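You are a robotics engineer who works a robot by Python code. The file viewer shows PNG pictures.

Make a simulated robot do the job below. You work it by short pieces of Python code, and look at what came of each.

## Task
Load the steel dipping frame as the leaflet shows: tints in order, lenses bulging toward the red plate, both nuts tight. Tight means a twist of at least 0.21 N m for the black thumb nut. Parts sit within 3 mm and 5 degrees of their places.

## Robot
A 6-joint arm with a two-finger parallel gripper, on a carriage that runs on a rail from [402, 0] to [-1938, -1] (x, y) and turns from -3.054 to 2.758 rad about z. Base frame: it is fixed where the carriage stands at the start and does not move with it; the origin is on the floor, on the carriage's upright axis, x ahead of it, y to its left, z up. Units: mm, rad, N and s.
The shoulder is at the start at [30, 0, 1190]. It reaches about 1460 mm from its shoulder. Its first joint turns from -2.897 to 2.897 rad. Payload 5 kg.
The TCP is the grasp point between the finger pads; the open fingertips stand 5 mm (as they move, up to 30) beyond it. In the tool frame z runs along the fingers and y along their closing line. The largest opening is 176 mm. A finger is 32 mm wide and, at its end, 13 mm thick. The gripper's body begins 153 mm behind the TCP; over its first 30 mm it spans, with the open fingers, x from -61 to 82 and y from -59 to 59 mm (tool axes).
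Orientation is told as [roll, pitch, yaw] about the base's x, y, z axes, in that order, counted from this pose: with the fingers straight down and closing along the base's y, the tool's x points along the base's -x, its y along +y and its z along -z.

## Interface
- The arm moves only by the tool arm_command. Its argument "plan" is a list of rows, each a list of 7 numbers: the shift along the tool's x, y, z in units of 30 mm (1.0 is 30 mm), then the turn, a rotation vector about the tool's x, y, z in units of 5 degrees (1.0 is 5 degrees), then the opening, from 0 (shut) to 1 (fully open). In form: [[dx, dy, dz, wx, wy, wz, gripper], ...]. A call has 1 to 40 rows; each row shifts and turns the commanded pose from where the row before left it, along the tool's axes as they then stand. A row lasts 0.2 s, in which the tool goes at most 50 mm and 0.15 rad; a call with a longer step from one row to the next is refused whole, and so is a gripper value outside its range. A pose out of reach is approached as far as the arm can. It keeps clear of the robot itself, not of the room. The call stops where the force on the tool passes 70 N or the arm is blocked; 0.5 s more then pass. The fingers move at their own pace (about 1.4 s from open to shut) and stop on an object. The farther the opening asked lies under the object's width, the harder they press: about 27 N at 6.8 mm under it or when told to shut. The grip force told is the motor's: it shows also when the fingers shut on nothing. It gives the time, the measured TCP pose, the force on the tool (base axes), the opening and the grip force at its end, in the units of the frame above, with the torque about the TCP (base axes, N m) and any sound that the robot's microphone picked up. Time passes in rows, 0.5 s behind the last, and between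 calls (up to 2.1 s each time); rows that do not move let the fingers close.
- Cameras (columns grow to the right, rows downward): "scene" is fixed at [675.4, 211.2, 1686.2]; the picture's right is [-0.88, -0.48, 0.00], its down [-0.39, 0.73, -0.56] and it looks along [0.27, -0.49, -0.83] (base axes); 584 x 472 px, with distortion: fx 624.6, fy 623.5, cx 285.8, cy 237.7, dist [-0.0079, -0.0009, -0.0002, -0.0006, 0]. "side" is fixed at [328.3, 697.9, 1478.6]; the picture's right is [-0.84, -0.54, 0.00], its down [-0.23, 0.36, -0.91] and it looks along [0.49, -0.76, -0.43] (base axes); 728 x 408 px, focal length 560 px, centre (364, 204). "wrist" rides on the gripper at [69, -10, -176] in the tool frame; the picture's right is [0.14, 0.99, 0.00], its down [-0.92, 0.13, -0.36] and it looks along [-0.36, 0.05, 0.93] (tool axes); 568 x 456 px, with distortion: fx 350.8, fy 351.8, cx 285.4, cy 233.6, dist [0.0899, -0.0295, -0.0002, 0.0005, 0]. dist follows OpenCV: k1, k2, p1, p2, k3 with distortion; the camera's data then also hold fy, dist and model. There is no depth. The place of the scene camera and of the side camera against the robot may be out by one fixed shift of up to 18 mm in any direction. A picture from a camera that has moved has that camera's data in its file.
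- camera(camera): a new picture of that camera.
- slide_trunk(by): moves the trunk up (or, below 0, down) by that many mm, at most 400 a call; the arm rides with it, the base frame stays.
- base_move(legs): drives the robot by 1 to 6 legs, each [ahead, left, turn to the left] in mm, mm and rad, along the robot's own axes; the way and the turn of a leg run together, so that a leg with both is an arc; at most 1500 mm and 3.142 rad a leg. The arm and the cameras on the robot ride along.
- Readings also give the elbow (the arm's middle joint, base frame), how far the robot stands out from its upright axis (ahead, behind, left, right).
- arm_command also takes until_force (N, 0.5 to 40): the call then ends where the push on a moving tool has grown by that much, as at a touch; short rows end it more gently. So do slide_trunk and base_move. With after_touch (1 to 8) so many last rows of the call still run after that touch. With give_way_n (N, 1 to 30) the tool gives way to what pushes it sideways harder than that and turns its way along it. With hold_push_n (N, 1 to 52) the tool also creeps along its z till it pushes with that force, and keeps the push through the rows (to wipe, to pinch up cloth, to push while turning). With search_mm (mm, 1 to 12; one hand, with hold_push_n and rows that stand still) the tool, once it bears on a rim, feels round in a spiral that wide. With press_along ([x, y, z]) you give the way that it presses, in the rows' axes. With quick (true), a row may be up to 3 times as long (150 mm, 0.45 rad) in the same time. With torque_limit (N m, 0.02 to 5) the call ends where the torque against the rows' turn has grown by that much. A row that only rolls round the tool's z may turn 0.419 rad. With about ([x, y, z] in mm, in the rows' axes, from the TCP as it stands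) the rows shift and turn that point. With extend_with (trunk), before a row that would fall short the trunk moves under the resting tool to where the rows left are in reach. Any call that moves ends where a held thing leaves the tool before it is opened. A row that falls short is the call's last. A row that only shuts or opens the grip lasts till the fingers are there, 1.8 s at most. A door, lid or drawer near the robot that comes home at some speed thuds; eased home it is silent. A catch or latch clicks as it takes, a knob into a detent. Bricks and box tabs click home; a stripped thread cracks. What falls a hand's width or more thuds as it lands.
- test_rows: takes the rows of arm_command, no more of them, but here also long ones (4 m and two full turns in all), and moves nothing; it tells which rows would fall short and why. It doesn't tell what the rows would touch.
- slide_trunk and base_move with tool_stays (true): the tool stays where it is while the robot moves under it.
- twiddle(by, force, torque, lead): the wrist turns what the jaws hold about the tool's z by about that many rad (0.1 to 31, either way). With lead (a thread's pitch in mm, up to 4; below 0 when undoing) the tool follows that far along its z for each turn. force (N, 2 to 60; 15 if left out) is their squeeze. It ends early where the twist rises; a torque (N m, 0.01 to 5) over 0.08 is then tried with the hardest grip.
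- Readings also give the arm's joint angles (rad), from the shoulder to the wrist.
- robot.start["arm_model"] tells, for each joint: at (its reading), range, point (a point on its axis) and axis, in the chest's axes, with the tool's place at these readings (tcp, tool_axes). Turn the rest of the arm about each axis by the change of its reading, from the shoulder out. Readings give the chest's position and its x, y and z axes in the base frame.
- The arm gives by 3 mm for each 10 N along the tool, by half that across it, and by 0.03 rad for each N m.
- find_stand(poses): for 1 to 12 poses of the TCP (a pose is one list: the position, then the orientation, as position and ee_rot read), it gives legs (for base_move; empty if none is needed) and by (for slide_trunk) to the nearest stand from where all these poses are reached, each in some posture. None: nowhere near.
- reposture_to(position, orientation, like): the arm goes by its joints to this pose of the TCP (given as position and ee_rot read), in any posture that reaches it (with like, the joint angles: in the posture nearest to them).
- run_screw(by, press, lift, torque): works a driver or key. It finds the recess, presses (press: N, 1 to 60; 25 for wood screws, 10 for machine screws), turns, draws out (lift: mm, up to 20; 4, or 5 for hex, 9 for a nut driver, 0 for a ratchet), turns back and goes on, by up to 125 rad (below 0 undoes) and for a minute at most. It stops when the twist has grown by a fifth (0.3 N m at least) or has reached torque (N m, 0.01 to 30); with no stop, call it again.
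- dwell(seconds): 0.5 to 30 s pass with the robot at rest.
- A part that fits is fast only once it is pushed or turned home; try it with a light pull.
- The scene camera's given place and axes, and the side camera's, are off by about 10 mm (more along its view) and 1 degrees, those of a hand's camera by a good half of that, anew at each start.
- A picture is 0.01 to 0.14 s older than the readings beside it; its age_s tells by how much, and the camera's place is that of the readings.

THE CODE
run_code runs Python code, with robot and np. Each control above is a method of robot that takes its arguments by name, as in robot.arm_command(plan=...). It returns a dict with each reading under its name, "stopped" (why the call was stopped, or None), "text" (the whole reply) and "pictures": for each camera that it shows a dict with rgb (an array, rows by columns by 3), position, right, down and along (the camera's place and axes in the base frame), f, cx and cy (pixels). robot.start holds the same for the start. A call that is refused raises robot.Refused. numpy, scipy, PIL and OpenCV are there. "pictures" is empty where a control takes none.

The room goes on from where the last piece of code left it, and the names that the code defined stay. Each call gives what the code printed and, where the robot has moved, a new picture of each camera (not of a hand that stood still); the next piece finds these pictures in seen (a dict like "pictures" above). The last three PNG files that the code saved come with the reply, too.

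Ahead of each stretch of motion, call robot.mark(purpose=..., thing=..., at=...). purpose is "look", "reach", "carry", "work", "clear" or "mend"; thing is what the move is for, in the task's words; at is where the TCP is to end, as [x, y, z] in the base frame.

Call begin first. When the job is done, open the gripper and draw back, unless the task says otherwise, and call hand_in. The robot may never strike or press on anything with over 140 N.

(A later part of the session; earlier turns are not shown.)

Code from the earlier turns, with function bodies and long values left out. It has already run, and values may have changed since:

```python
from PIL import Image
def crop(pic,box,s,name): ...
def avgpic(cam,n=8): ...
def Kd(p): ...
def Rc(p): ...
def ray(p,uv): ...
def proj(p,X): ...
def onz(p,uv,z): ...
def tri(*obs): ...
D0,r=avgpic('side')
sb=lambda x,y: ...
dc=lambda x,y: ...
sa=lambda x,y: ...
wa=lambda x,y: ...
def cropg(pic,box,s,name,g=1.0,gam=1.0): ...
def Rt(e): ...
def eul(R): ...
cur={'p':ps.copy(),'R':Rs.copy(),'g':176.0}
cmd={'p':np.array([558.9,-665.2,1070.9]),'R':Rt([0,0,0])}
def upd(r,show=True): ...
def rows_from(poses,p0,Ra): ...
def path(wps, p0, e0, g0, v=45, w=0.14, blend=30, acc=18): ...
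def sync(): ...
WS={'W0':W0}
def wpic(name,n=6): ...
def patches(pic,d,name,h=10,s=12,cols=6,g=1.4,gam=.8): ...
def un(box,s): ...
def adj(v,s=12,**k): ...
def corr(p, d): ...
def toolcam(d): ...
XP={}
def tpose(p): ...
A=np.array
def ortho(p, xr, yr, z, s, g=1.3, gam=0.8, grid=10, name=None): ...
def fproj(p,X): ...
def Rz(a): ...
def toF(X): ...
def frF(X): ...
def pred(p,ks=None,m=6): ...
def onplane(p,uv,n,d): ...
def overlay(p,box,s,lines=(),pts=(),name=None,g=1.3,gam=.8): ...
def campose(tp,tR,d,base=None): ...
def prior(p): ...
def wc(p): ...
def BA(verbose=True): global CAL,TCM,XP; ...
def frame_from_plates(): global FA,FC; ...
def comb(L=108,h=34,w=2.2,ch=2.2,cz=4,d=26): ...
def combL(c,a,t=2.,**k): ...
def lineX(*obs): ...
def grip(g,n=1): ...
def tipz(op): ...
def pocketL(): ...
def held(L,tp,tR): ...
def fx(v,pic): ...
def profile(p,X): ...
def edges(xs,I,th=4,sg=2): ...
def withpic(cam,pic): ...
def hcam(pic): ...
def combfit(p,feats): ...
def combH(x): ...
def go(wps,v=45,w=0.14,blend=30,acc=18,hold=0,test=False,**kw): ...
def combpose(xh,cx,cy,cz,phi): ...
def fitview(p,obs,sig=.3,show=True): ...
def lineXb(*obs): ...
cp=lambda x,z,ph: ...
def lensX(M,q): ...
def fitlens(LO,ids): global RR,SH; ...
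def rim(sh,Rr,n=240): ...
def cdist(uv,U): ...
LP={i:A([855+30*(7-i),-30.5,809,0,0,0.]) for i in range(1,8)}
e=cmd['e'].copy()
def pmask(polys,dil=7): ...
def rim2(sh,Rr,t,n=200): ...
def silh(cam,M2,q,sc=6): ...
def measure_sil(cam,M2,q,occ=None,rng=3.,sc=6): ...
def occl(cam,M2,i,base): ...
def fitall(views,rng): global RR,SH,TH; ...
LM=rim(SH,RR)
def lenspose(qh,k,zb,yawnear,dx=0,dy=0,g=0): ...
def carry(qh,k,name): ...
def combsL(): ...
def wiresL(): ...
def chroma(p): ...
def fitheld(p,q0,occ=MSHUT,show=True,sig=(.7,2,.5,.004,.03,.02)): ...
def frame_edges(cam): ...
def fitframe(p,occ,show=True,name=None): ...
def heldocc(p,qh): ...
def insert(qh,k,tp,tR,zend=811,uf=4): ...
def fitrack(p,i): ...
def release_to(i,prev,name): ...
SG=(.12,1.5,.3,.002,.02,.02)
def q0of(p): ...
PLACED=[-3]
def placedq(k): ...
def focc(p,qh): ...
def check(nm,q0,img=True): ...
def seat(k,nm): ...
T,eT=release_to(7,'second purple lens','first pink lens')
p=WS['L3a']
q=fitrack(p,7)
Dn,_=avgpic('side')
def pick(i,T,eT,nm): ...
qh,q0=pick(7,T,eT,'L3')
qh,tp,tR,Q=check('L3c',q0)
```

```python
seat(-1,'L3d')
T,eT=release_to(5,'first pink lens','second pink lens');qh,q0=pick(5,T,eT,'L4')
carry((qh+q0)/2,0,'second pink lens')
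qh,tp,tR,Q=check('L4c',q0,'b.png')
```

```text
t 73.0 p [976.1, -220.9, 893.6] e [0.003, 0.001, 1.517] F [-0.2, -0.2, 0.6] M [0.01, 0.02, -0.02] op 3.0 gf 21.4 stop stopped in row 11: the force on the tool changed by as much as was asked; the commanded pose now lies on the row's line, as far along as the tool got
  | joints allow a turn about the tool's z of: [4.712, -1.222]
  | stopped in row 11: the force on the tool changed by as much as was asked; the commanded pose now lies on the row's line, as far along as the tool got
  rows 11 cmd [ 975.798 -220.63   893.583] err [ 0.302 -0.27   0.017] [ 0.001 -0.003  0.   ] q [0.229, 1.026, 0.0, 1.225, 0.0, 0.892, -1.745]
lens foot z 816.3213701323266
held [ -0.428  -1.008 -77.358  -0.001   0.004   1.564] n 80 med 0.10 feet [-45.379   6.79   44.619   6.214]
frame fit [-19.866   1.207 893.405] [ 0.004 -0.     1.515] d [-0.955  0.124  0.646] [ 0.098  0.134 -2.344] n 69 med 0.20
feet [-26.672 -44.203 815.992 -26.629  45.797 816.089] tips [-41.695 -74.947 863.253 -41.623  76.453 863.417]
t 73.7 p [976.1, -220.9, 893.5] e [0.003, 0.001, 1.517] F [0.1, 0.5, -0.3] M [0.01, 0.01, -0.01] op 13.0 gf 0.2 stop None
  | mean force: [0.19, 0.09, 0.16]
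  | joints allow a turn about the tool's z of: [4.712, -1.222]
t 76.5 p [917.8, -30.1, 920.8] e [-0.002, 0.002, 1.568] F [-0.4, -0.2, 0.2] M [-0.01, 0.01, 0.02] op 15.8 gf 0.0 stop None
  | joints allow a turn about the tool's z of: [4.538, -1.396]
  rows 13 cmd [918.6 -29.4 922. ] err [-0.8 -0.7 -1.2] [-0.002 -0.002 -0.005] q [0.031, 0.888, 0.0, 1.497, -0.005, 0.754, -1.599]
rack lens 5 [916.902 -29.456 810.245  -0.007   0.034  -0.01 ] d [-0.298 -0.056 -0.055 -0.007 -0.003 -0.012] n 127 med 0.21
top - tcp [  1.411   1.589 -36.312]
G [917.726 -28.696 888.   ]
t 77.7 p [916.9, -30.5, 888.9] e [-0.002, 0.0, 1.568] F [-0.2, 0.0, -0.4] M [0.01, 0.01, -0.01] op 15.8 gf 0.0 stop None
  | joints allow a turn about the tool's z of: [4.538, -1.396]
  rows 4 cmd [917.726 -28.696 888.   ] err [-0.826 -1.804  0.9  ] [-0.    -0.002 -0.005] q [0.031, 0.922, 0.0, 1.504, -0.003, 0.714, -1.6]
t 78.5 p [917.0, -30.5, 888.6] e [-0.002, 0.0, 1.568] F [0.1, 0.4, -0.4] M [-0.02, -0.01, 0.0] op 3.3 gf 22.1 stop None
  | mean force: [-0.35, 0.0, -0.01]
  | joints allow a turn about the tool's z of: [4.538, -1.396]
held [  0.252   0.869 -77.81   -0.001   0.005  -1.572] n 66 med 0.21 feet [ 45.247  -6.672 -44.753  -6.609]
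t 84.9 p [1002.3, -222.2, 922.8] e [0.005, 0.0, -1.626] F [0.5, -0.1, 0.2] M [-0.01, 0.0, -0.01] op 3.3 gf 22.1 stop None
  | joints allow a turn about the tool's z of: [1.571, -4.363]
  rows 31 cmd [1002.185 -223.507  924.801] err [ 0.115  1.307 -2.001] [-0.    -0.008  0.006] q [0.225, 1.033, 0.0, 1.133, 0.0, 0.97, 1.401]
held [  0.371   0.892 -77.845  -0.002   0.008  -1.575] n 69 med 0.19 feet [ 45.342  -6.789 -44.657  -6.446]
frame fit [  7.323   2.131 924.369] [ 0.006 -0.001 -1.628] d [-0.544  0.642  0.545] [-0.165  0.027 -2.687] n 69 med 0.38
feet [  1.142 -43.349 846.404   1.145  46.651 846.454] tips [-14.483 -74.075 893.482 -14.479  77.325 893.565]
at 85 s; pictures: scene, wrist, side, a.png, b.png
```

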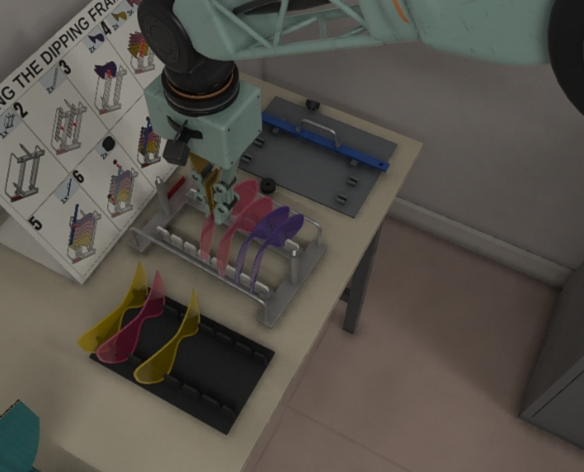

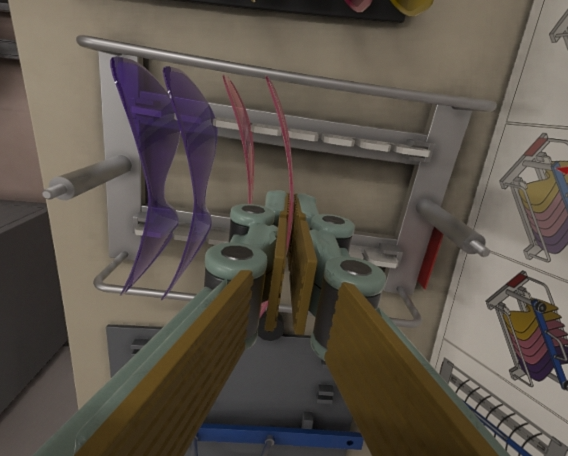

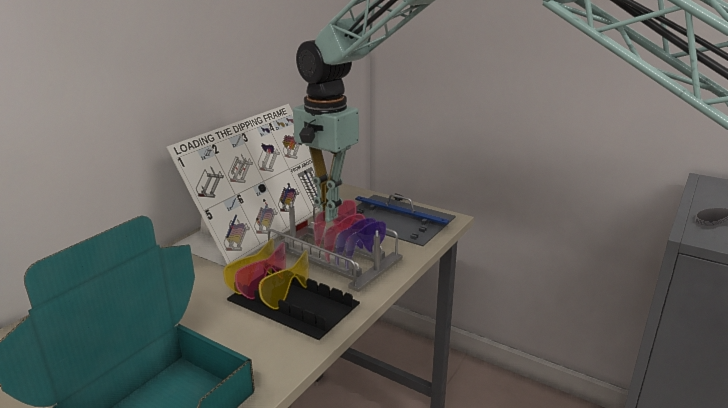

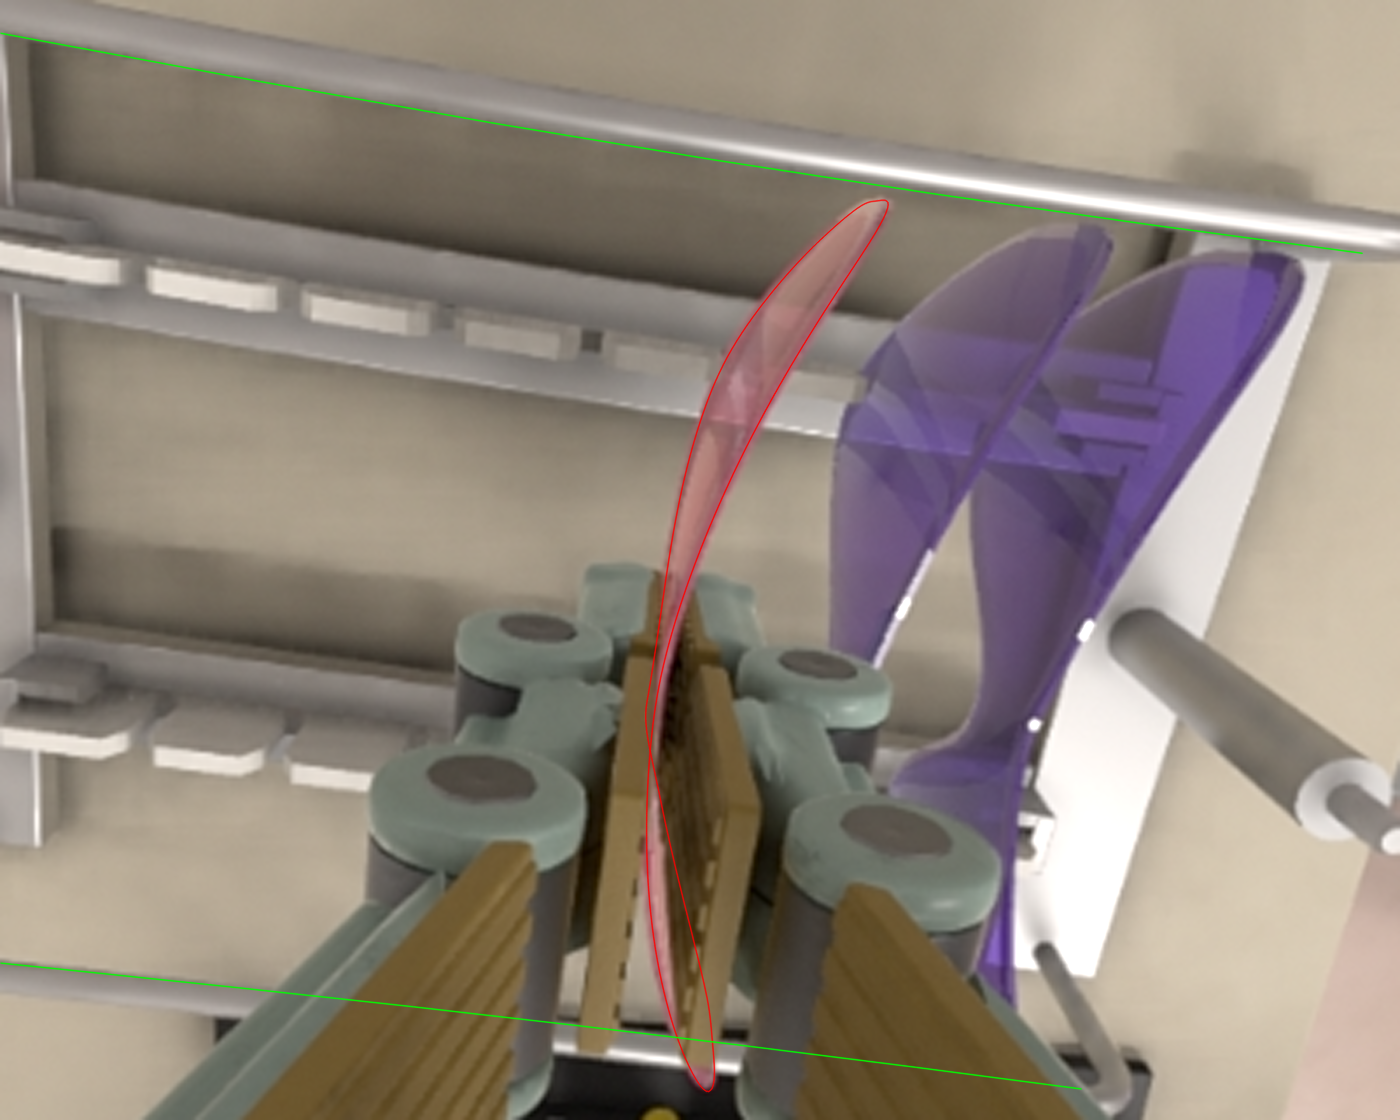

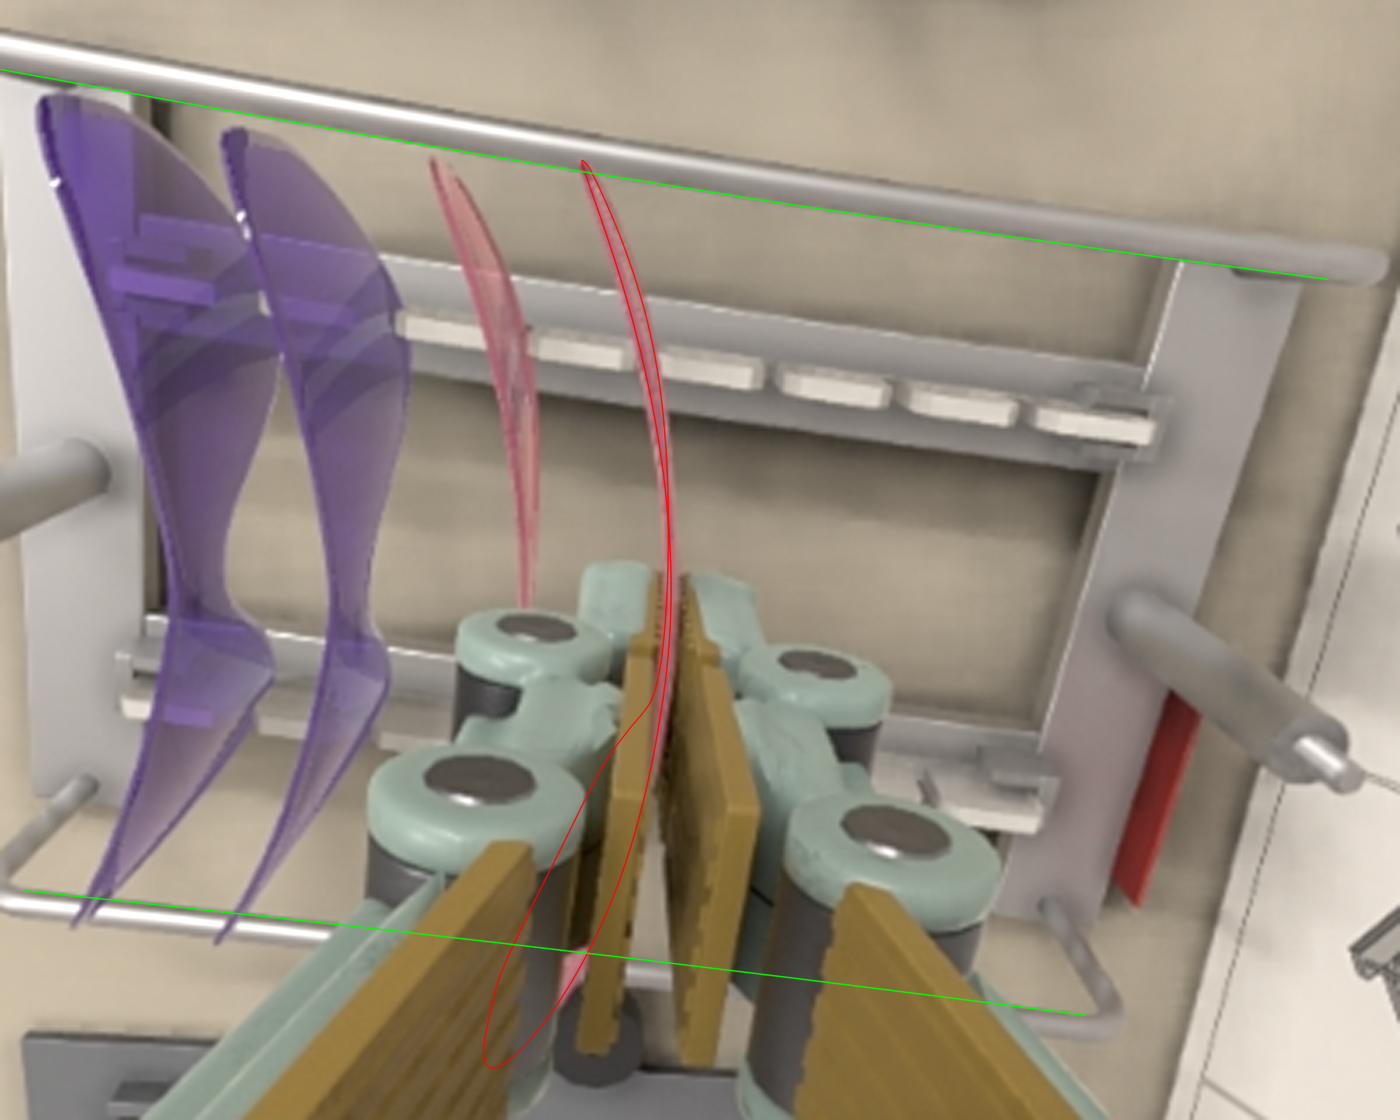

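```python
def insert(qh,k,tp,tR,zend=811,uf=4):
    dp=(cmd['p']-tp)*.65;de=np.zeros(3);de[2]=.3*(cmd['e'][2]-eul(tR)[2])+.001
    def P_(z):
        T,e,_=lenspose(qh,k,z,cmd['e'][2],dx=.05);return T+dp,e+de,0
    r=go([P_(843),P_(zend)],v=4,w=.02,acc=4,blend=2,until_force=uf)
    print('lens foot z',cur['p'][2]+qh[2]);return r
seat(0,'L4d')
T,eT=release_to(2,'second pink lens','third pink lens');qh,q0=pick(2,T,eT,'L5')
carry((qh+q0)/2,1,'third pink lens')
qh,tp,tR,Q=check('L5c',q0,'b.png')
```

```text
t 87.3 p [1002.5, -224.5, 893.8] e [-0.004, -0.005, -1.627] F [0.1, -1.1, 0.5] M [0.03, 0.02, 0.0] op 3.3 gf 21.6 stop stopped in row 10: the force on the tool changed by as much as was asked; the commanded pose now lies on the row's line, as far along as the tool got
  | joints allow a turn about the tool's z of: [1.571, -4.363]
  | stopped in row 10: the force on the tool changed by as much as was asked; the commanded pose now lies on the row's line, as far along as the tool got
  rows 10 cmd [1002.098 -224.456  893.812] err [ 0.402 -0.044 -0.012] [-0.003 -0.004  0.001] q [0.225, 1.066, 0.0, 1.126, -0.007, 0.955, 1.405]
lens foot z 815.9548312134433
held [  0.429   0.489 -77.878  -0.003  -0.001  -1.574] n 68 med 0.26 feet [ 45.405  -7.162 -44.595  -6.879]
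frame fit [  7.314  -0.343 894.88 ] [-0.005 -0.005 -1.629] d [-0.602  0.477  0.852] [-0.106  0.017 -2.53 ] n 61 med 0.32
feet [ -0.044 -46.15  817.14   -0.085  43.849 816.945] tips [-14.777 -76.754 864.583 -14.844  74.645 864.255]
t 88.1 p [1002.5, -224.6, 893.6] e [-0.004, -0.005, -1.627] F [-1.1, -0.3, 0.5] M [-0.01, 0.01, 0.01] op 12.7 gf 0.0 stop None
  | mean force: [-0.07, 0.24, 0.13]
  | joints allow a turn about the tool's z of: [1.571, -4.363]
t 90.8 p [1015.3, -28.4, 922.0] e [0.002, -0.004, -1.573] F [0.5, -1.2, -0.9] M [0.03, 0.01, 0.03] op 16.0 gf 0.0 stop None
  | joints allow a turn about the tool's z of: [1.396, -4.538]
  rows 12 cmd [1014.6  -29.4  922. ] err [0.7 1.  0. ] [-0.004 -0.002 -0.004] q [0.028, 1.016, 0.0, 1.18, -0.007, 0.942, 1.548]
rack lens 2 [1014.209  -30.187  810.4      0.001    0.034    0.005] d [ 1.009 -0.787  0.1    0.001 -0.003  0.003] n 158 med 0.13
top - tcp [  1.675  -1.807 -37.79 ]
G [1013.864  -30.293  888.   ]
t 92.1 p [1013.8, -29.9, 888.9] e [0.003, -0.003, -1.573] F [0.1, -0.8, 0.5] M [-0.02, 0.0, -0.04] op 16.0 gf 0.0 stop None
  | joints allow a turn about the tool's z of: [1.396, -4.538]
  rows 4 cmd [1013.864  -30.293  888.   ] err [-0.064  0.393  0.9  ] [-0.003 -0.003 -0.004] q [0.028, 1.047, 0.0, 1.19, -0.005, 0.902, 1.546]
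t 92.8 p [1014.0, -29.9, 888.9] e [0.005, -0.002, -1.563] F [0.4, 0.4, -0.9] M [-0.01, 0.0, 0.01] op 3.0 gf 21.3 stop None
  | mean force: [0.28, -0.46, -0.02]
  | joints allow a turn about the tool's z of: [1.396, -4.538]
held [  0.744  -0.438 -78.028   0.001  -0.008   1.571] n 83 med 0.20 feet [-44.26    7.048  45.74    7.095]
t 99.0 p [1029.4, -226.0, 924.4] e [-0.002, 0.001, 1.506] F [0.0, 0.0, -0.4] M [0.0, 0.03, -0.02] op 3.0 gf 21.9 stop None
  | joints allow a turn about the tool's z of: [4.712, -1.222]
  rows 30 cmd [1028.796 -225.916  924.948] err [ 0.604 -0.084 -0.548] [-0.001  0.002 -0.003] q [0.222, 1.082, 0.0, 1.016, -0.002, 1.04, -1.728]
held [  0.239  -0.968 -77.862   0.001   0.003   1.571] n 79 med 0.14 feet [-44.763   6.526  45.237   6.558]
frame fit [ 35.     -1.266 924.336] [-0.002  0.001  1.506] d [ 0.452 -0.532  0.079] [-0.074  0.035 -0.194] n 42 med 0.10
feet [ 28.477 -46.092 846.51   28.731  43.907 846.362] tips [ 13.15  -76.671 893.781  13.578  74.728 893.531]
at 99 s; pictures: scene, wrist, side, a.png, b.png
```

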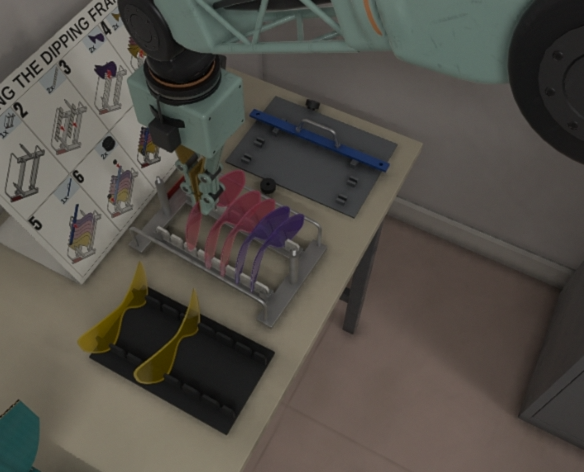

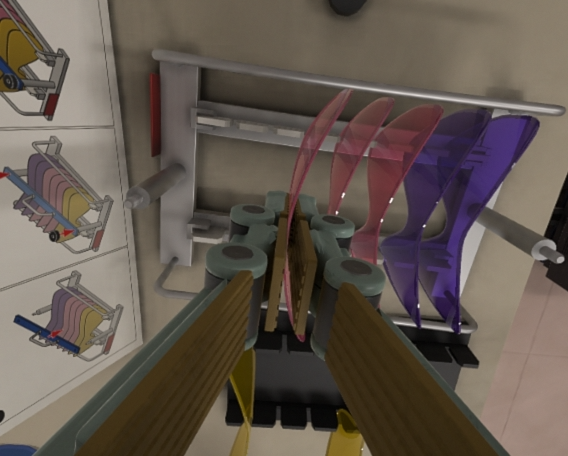

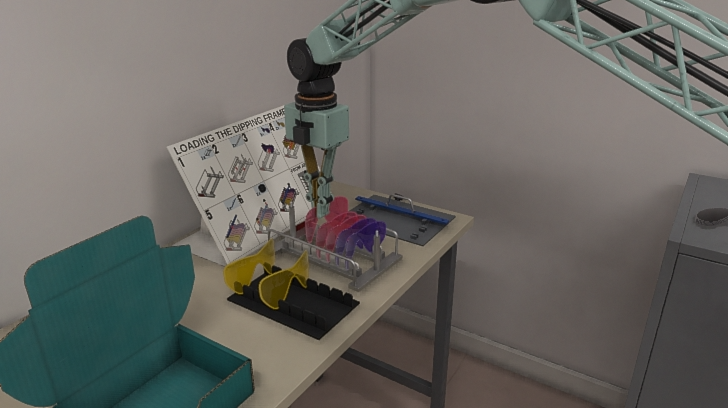

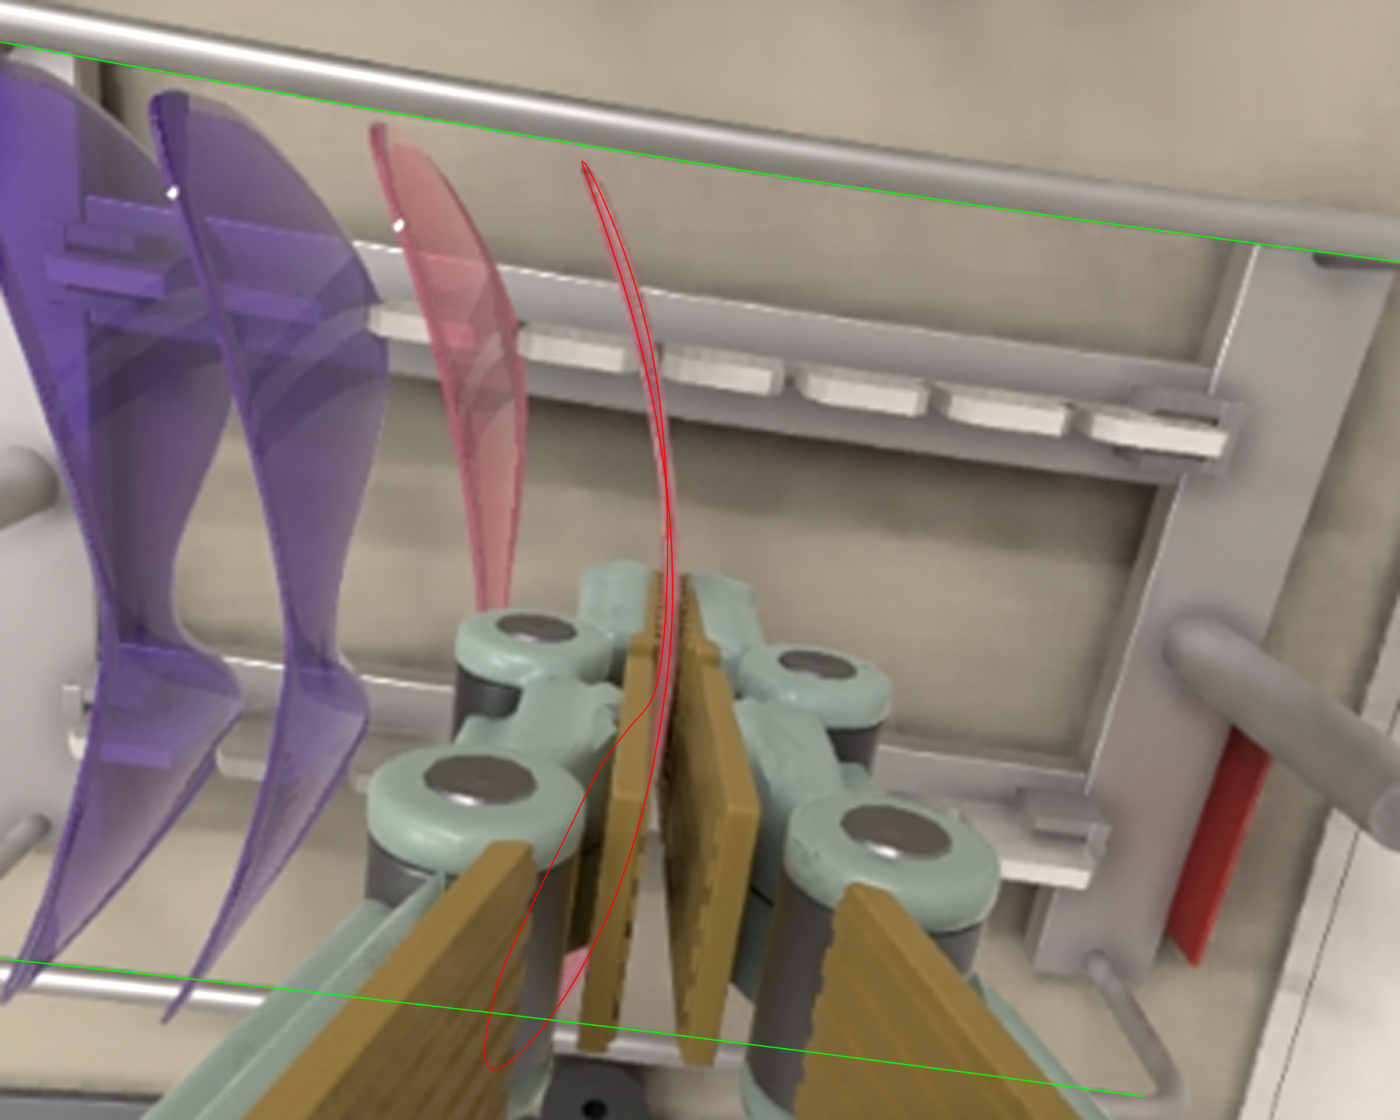

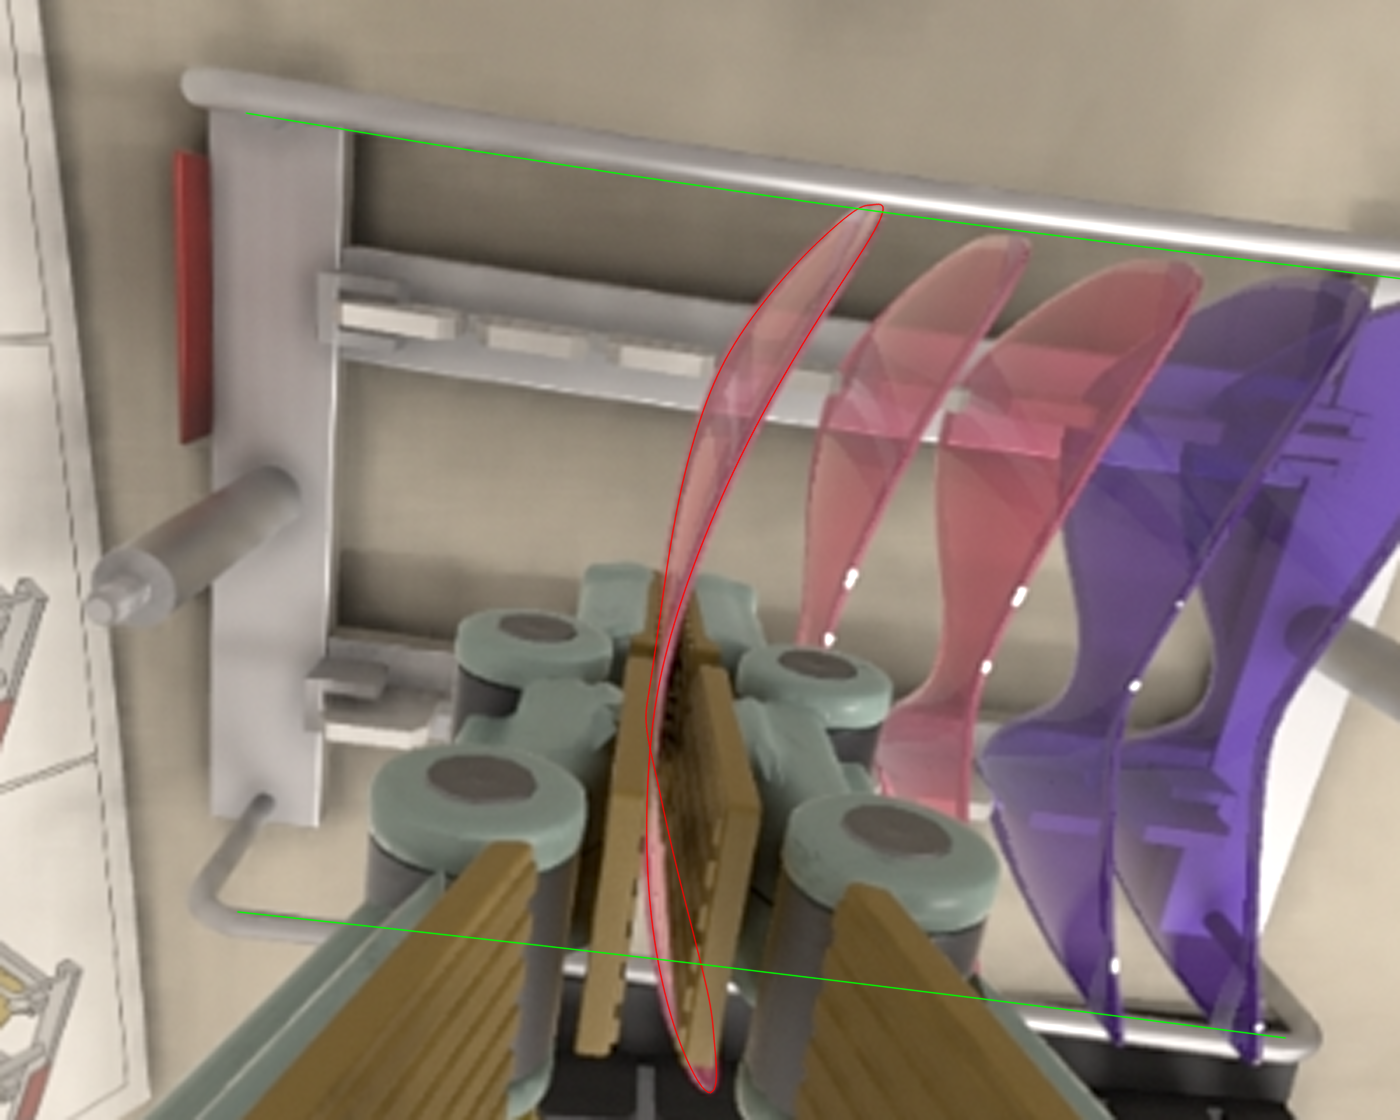

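```python
seat(1,'L5d')
T,eT=release_to(4,'third pink lens','first yellow lens');qh,q0=pick(4,T,eT,'L6')
carry((qh+q0)/2,2,'first yellow lens')
qh,tp,tR,Q=check('L6c',q0,'b.png')
cropg(WS['L5c'],(0,120,150,370),5.5,'c.png',1.5,.9);
```

```text
t 101.5 p [1027.8, -225.0, 893.8] e [-0.003, 0.001, 1.515] F [-0.7, 0.3, 1.5] M [0.02, -0.01, 0.01] op 3.0 gf 21.6 stop stopped in row 10: the force on the tool changed by as much as was asked; the commanded pose now lies on the row's line, as far along as the tool got
  | joints allow a turn about the tool's z of: [4.712, -1.222]
  | stopped in row 10: the force on the tool changed by as much as was asked; the commanded pose now lies on the row's line, as far along as the tool got
  rows 10 cmd [1028.056 -225.15   893.815] err [-0.256  0.15  -0.015] [-0.002 -0.006  0.004] q [0.222, 1.107, 0.0, 1.028, -0.002, 1.005, -1.737]
lens foot z 815.9382202310751
held [  0.67   -0.832 -77.978   0.003   0.      1.573] n 83 med 0.18 feet [-44.349   6.564  45.65    6.792]
frame fit [ 33.656   0.222 893.599] [-0.002  0.001  1.515] d [ 0.449 -0.326 -0.204] [-0.062  0.072 -1.07 ] n 30 med 0.16
feet [ 27.517 -44.249 815.785  26.797  45.748 815.421] tips [ 12.652 -74.878 863.17   11.439  76.516 862.558]
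t 102.3 p [1027.8, -225.0, 893.8] e [-0.003, 0.001, 1.515] F [1.5, -0.1, 1.3] M [0.0, 0.03, 0.0] op 12.7 gf 0.1 stop None
  | mean force: [-0.3, -0.28, 0.38]
  | joints allow a turn about the tool's z of: [4.712, -1.222]
t 105.1 p [951.1, -29.0, 921.1] e [-0.003, 0.007, 1.576] F [0.4, 0.1, -0.6] M [-0.01, 0.04, 0.03] op 15.8 gf 0.0 stop None
  | joints allow a turn about the tool's z of: [4.538, -1.396]
  rows 13 cmd [950.6 -29.4 922. ] err [ 0.5  0.4 -0.9] [-0.007 -0.003  0.003] q [0.03, 0.927, 0.0, 1.398, -0.007, 0.815, -1.6]
rack lens 4 [949.35  -28.529 810.35   -0.005   0.047  -0.008] d [ 0.15   0.871  0.05  -0.005  0.01  -0.01 ] n 127 med 0.27
top - tcp [  1.615   0.801 -36.338]
G [949.42  -29.056 888.   ]
t 106.2 p [948.9, -29.7, 889.1] e [-0.003, 0.005, 1.576] F [-1.1, -0.7, -0.5] M [0.02, 0.0, 0.0] op 15.8 gf 0.1 stop None
  | joints allow a turn about the tool's z of: [4.538, -1.396]
  rows 4 cmd [949.42  -29.056 888.   ] err [-0.52  -0.644  1.1  ] [-0.005 -0.003  0.003] q [0.031, 0.96, 0.0, 1.407, -0.005, 0.775, -1.602]
t 106.9 p [948.8, -29.7, 889.4] e [-0.003, 0.005, 1.576] F [-1.3, 0.5, 0.0] M [0.0, 0.02, 0.02] op 3.3 gf 21.7 stop None
  | mean force: [-0.05, 0.02, 0.03]
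  | joints allow a turn about the tool's z of: [4.538, -1.396]
held [  0.214   0.727 -78.294  -0.      0.003  -1.572] n 66 med 0.20 feet [ 45.207  -6.824 -44.793  -6.743]
t 113.4 p [1056.6, -226.8, 926.5] e [0.004, -0.003, -1.628] F [-0.3, 0.1, -0.6] M [-0.03, 0.02, 0.01] op 3.3 gf 21.8 stop None
  | joints allow a turn about the tool's z of: [1.571, -4.363]
  rows 31 cmd [1056.078 -226.851  925.299] err [0.522 0.051 1.201] [-0.003 -0.005  0.004] q [0.216, 1.133, 0.0, 0.895, -0.003, 1.11, 1.415]
held [  0.267   0.699 -78.346  -0.001   0.005  -1.574] n 64 med 0.19 feet [ 45.244  -6.945 -44.755  -6.676]
frame fit [ 61.017   1.171 926.57 ] [ 0.005 -0.004 -1.631] d [-1.213  0.022 -0.145] [-0.079 -0.149 -1.825] n 41 med 0.31
feet [ 54.511 -44.361 848.28   54.647  45.638 848.034] tips [ 39.019 -74.909 895.517  39.248  76.49  895.104]
at 113 s; pictures: scene, wrist, side, a.png, b.png, c.png
```

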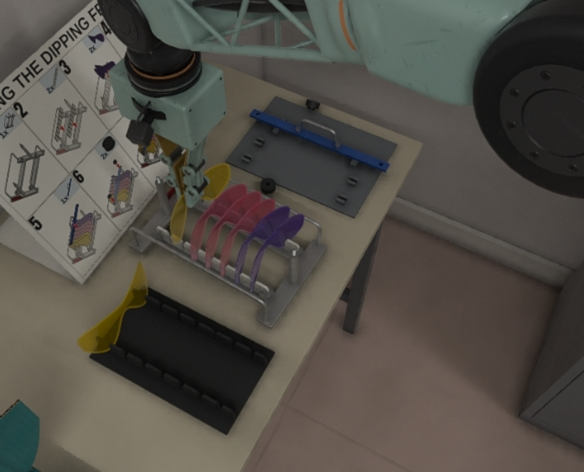

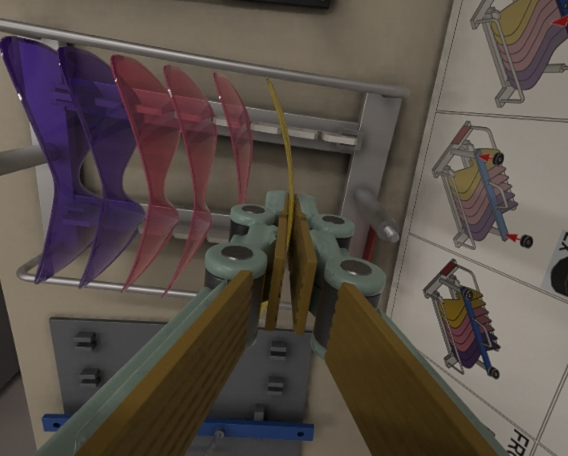

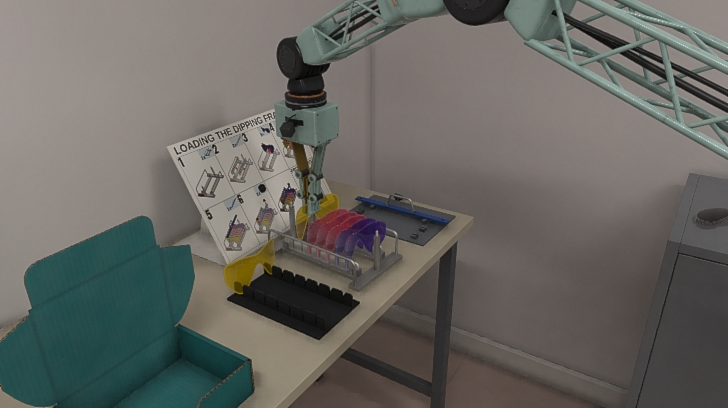

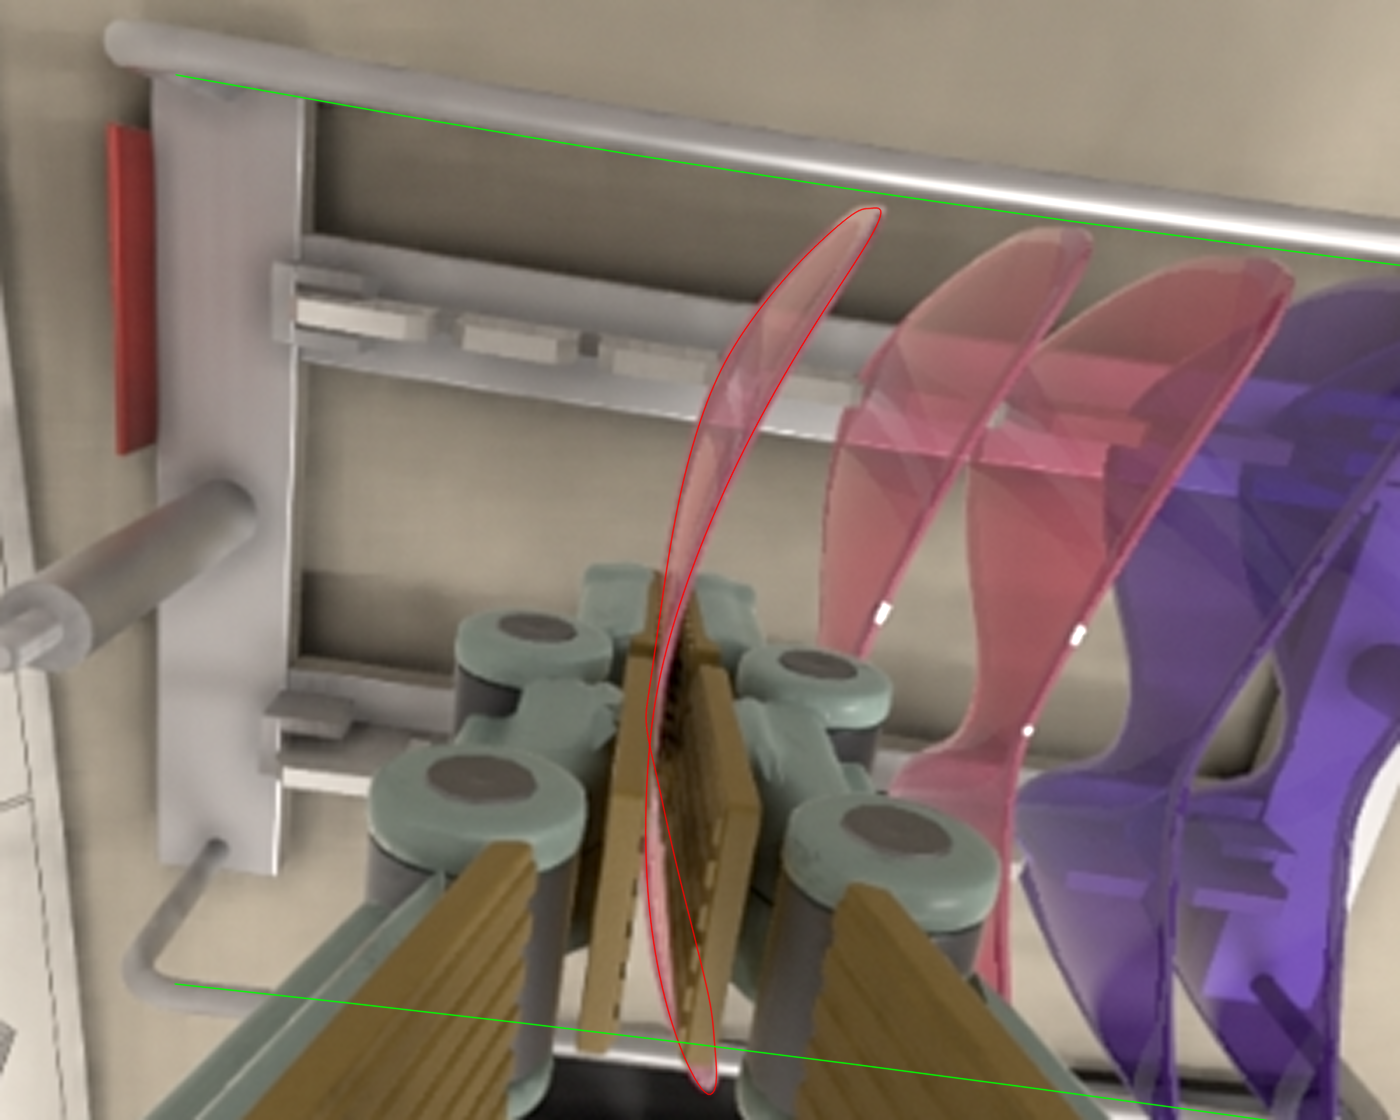

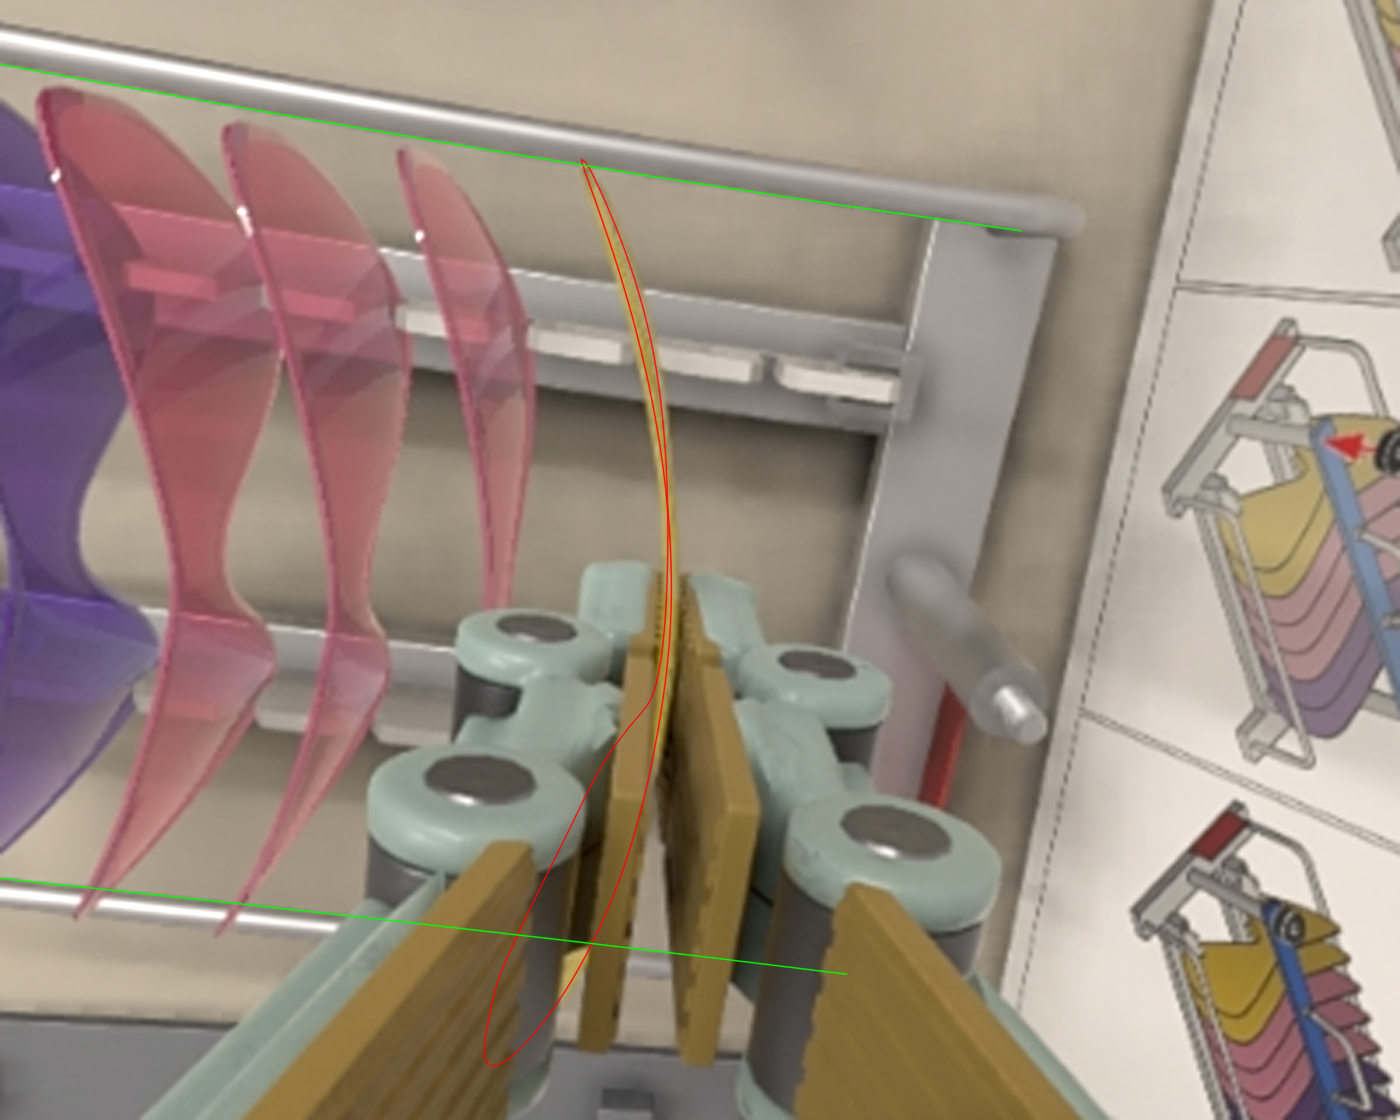

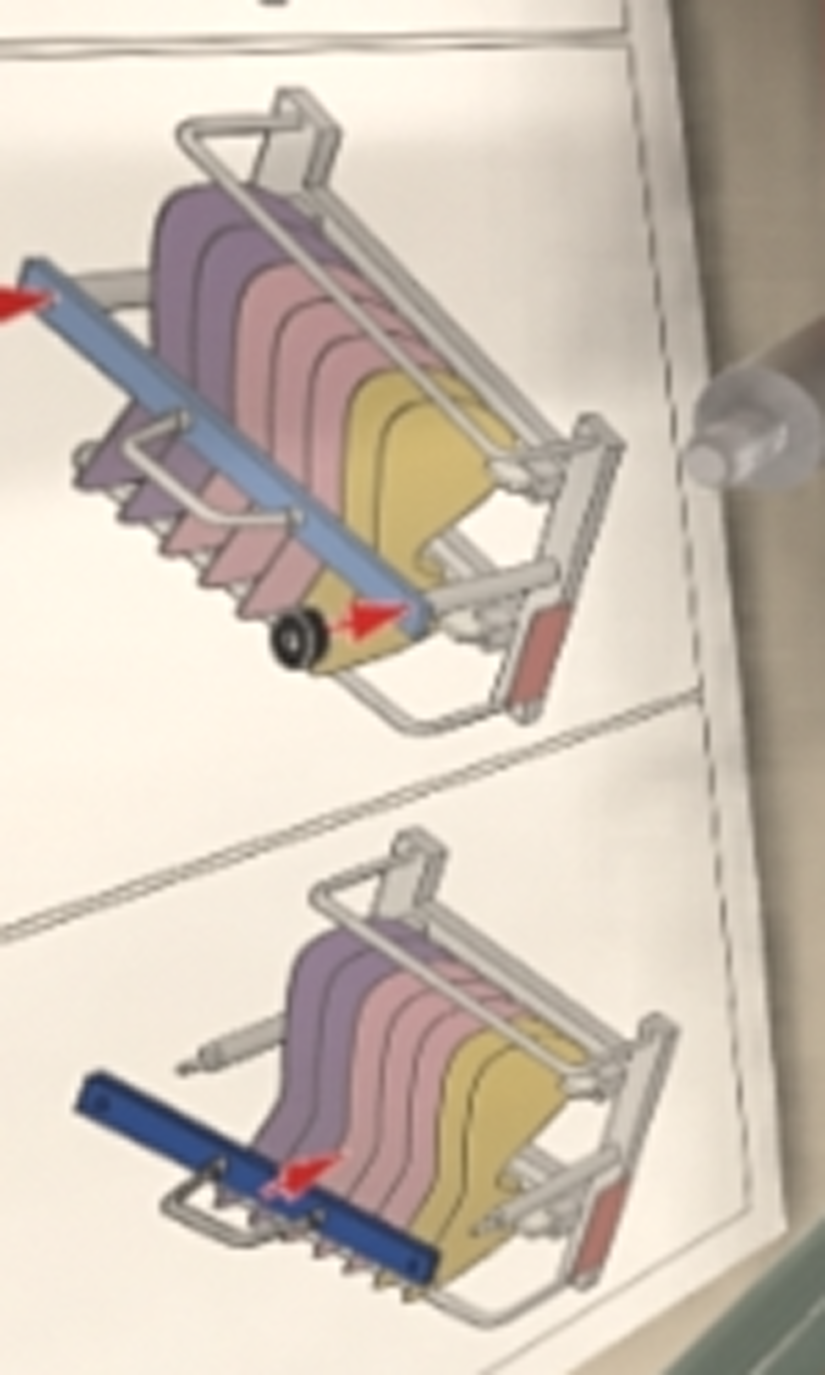

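```python
def seat(k,nm):
    r=insert(qh,k,tp,tR);q,_,_,Q=check(nm,qh)
    assert r['stopped'] and np.abs(Q[:2,2]-816.4).max()<1.8 and np.abs(Q[:2,0]-27*k).max()<1.6,'not seated'
    PLACED.append(k)
seat(2,'L6d')
T,eT=release_to(1,'first yellow lens','second yellow lens');qh,q0=pick(1,T,eT,'L7')
p=cmd['p'].copy();e=cmd['e'].copy();T_,eT_,_=lenspose(qh,3,847,-e[2])
go([([p[0],p[1],1005],e,0),([T_[0],T_[1],1012],eT_,0),(T_,eT_,0)],test=True);
```

```text
t 116.1 p [1057.2, -227.6, 895.5] e [-0.009, -0.001, -1.628] F [0.1, -0.1, -0.4] M [0.0, 0.05, -0.03] op 3.3 gf 21.4 stop stopped in row 11: the force on the tool changed by as much as was asked; the commanded pose now lies on the row's line, as far along as the tool got
  | joints allow a turn about the tool's z of: [1.571, -4.363]
  | stopped in row 11: the force on the tool changed by as much as was asked; the commanded pose now lies on the row's line, as far along as the tool got
  rows 11 cmd [1056.184 -227.37   895.477] err [ 1.016 -0.23   0.023] [0.    0.004 0.   ] q [0.216, 1.168, 0.0, 0.878, -0.003, 1.103, 1.414]
lens foot z 817.1535193408506
held [  0.287   0.33  -78.367  -0.001  -0.002  -1.572] n 63 med 0.29 feet [ 45.277  -7.243 -44.723  -7.117]
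frame fit [ 61.251  -0.062 898.367] [-0.008 -0.002 -1.629] d [-1.444  0.618  2.968] [-0.009  0.147 -0.518] n 29 med 0.14
feet [ 53.522 -45.493 820.116  53.38   44.507 820.039] tips [ 39.068 -76.175 867.594  38.831  75.224 867.465]
Traceback (most recent call last):
  File "code52", line 6, in <module>
    seat(2,'L6d')
    ~~~~^^^^^^^^^
  File "code52", line 4, in seat
    assert r['stopped'] and np.abs(Q[:2,2]-816.4).max()<1.8 and np.abs(Q[:2,0]-27*k).max()<1.6,'not seated'
           ^^^^^^^^^^^^^^^^^^^^^^^^^^^^^^^^^^^^^^^^^^^^^^^^^^^^^^^^^^^^^^^^^^^^^^^^^^^^^^^^^^^
AssertionError: not seated
at 116 s; pictures: scene, wrist, side, a.png
```

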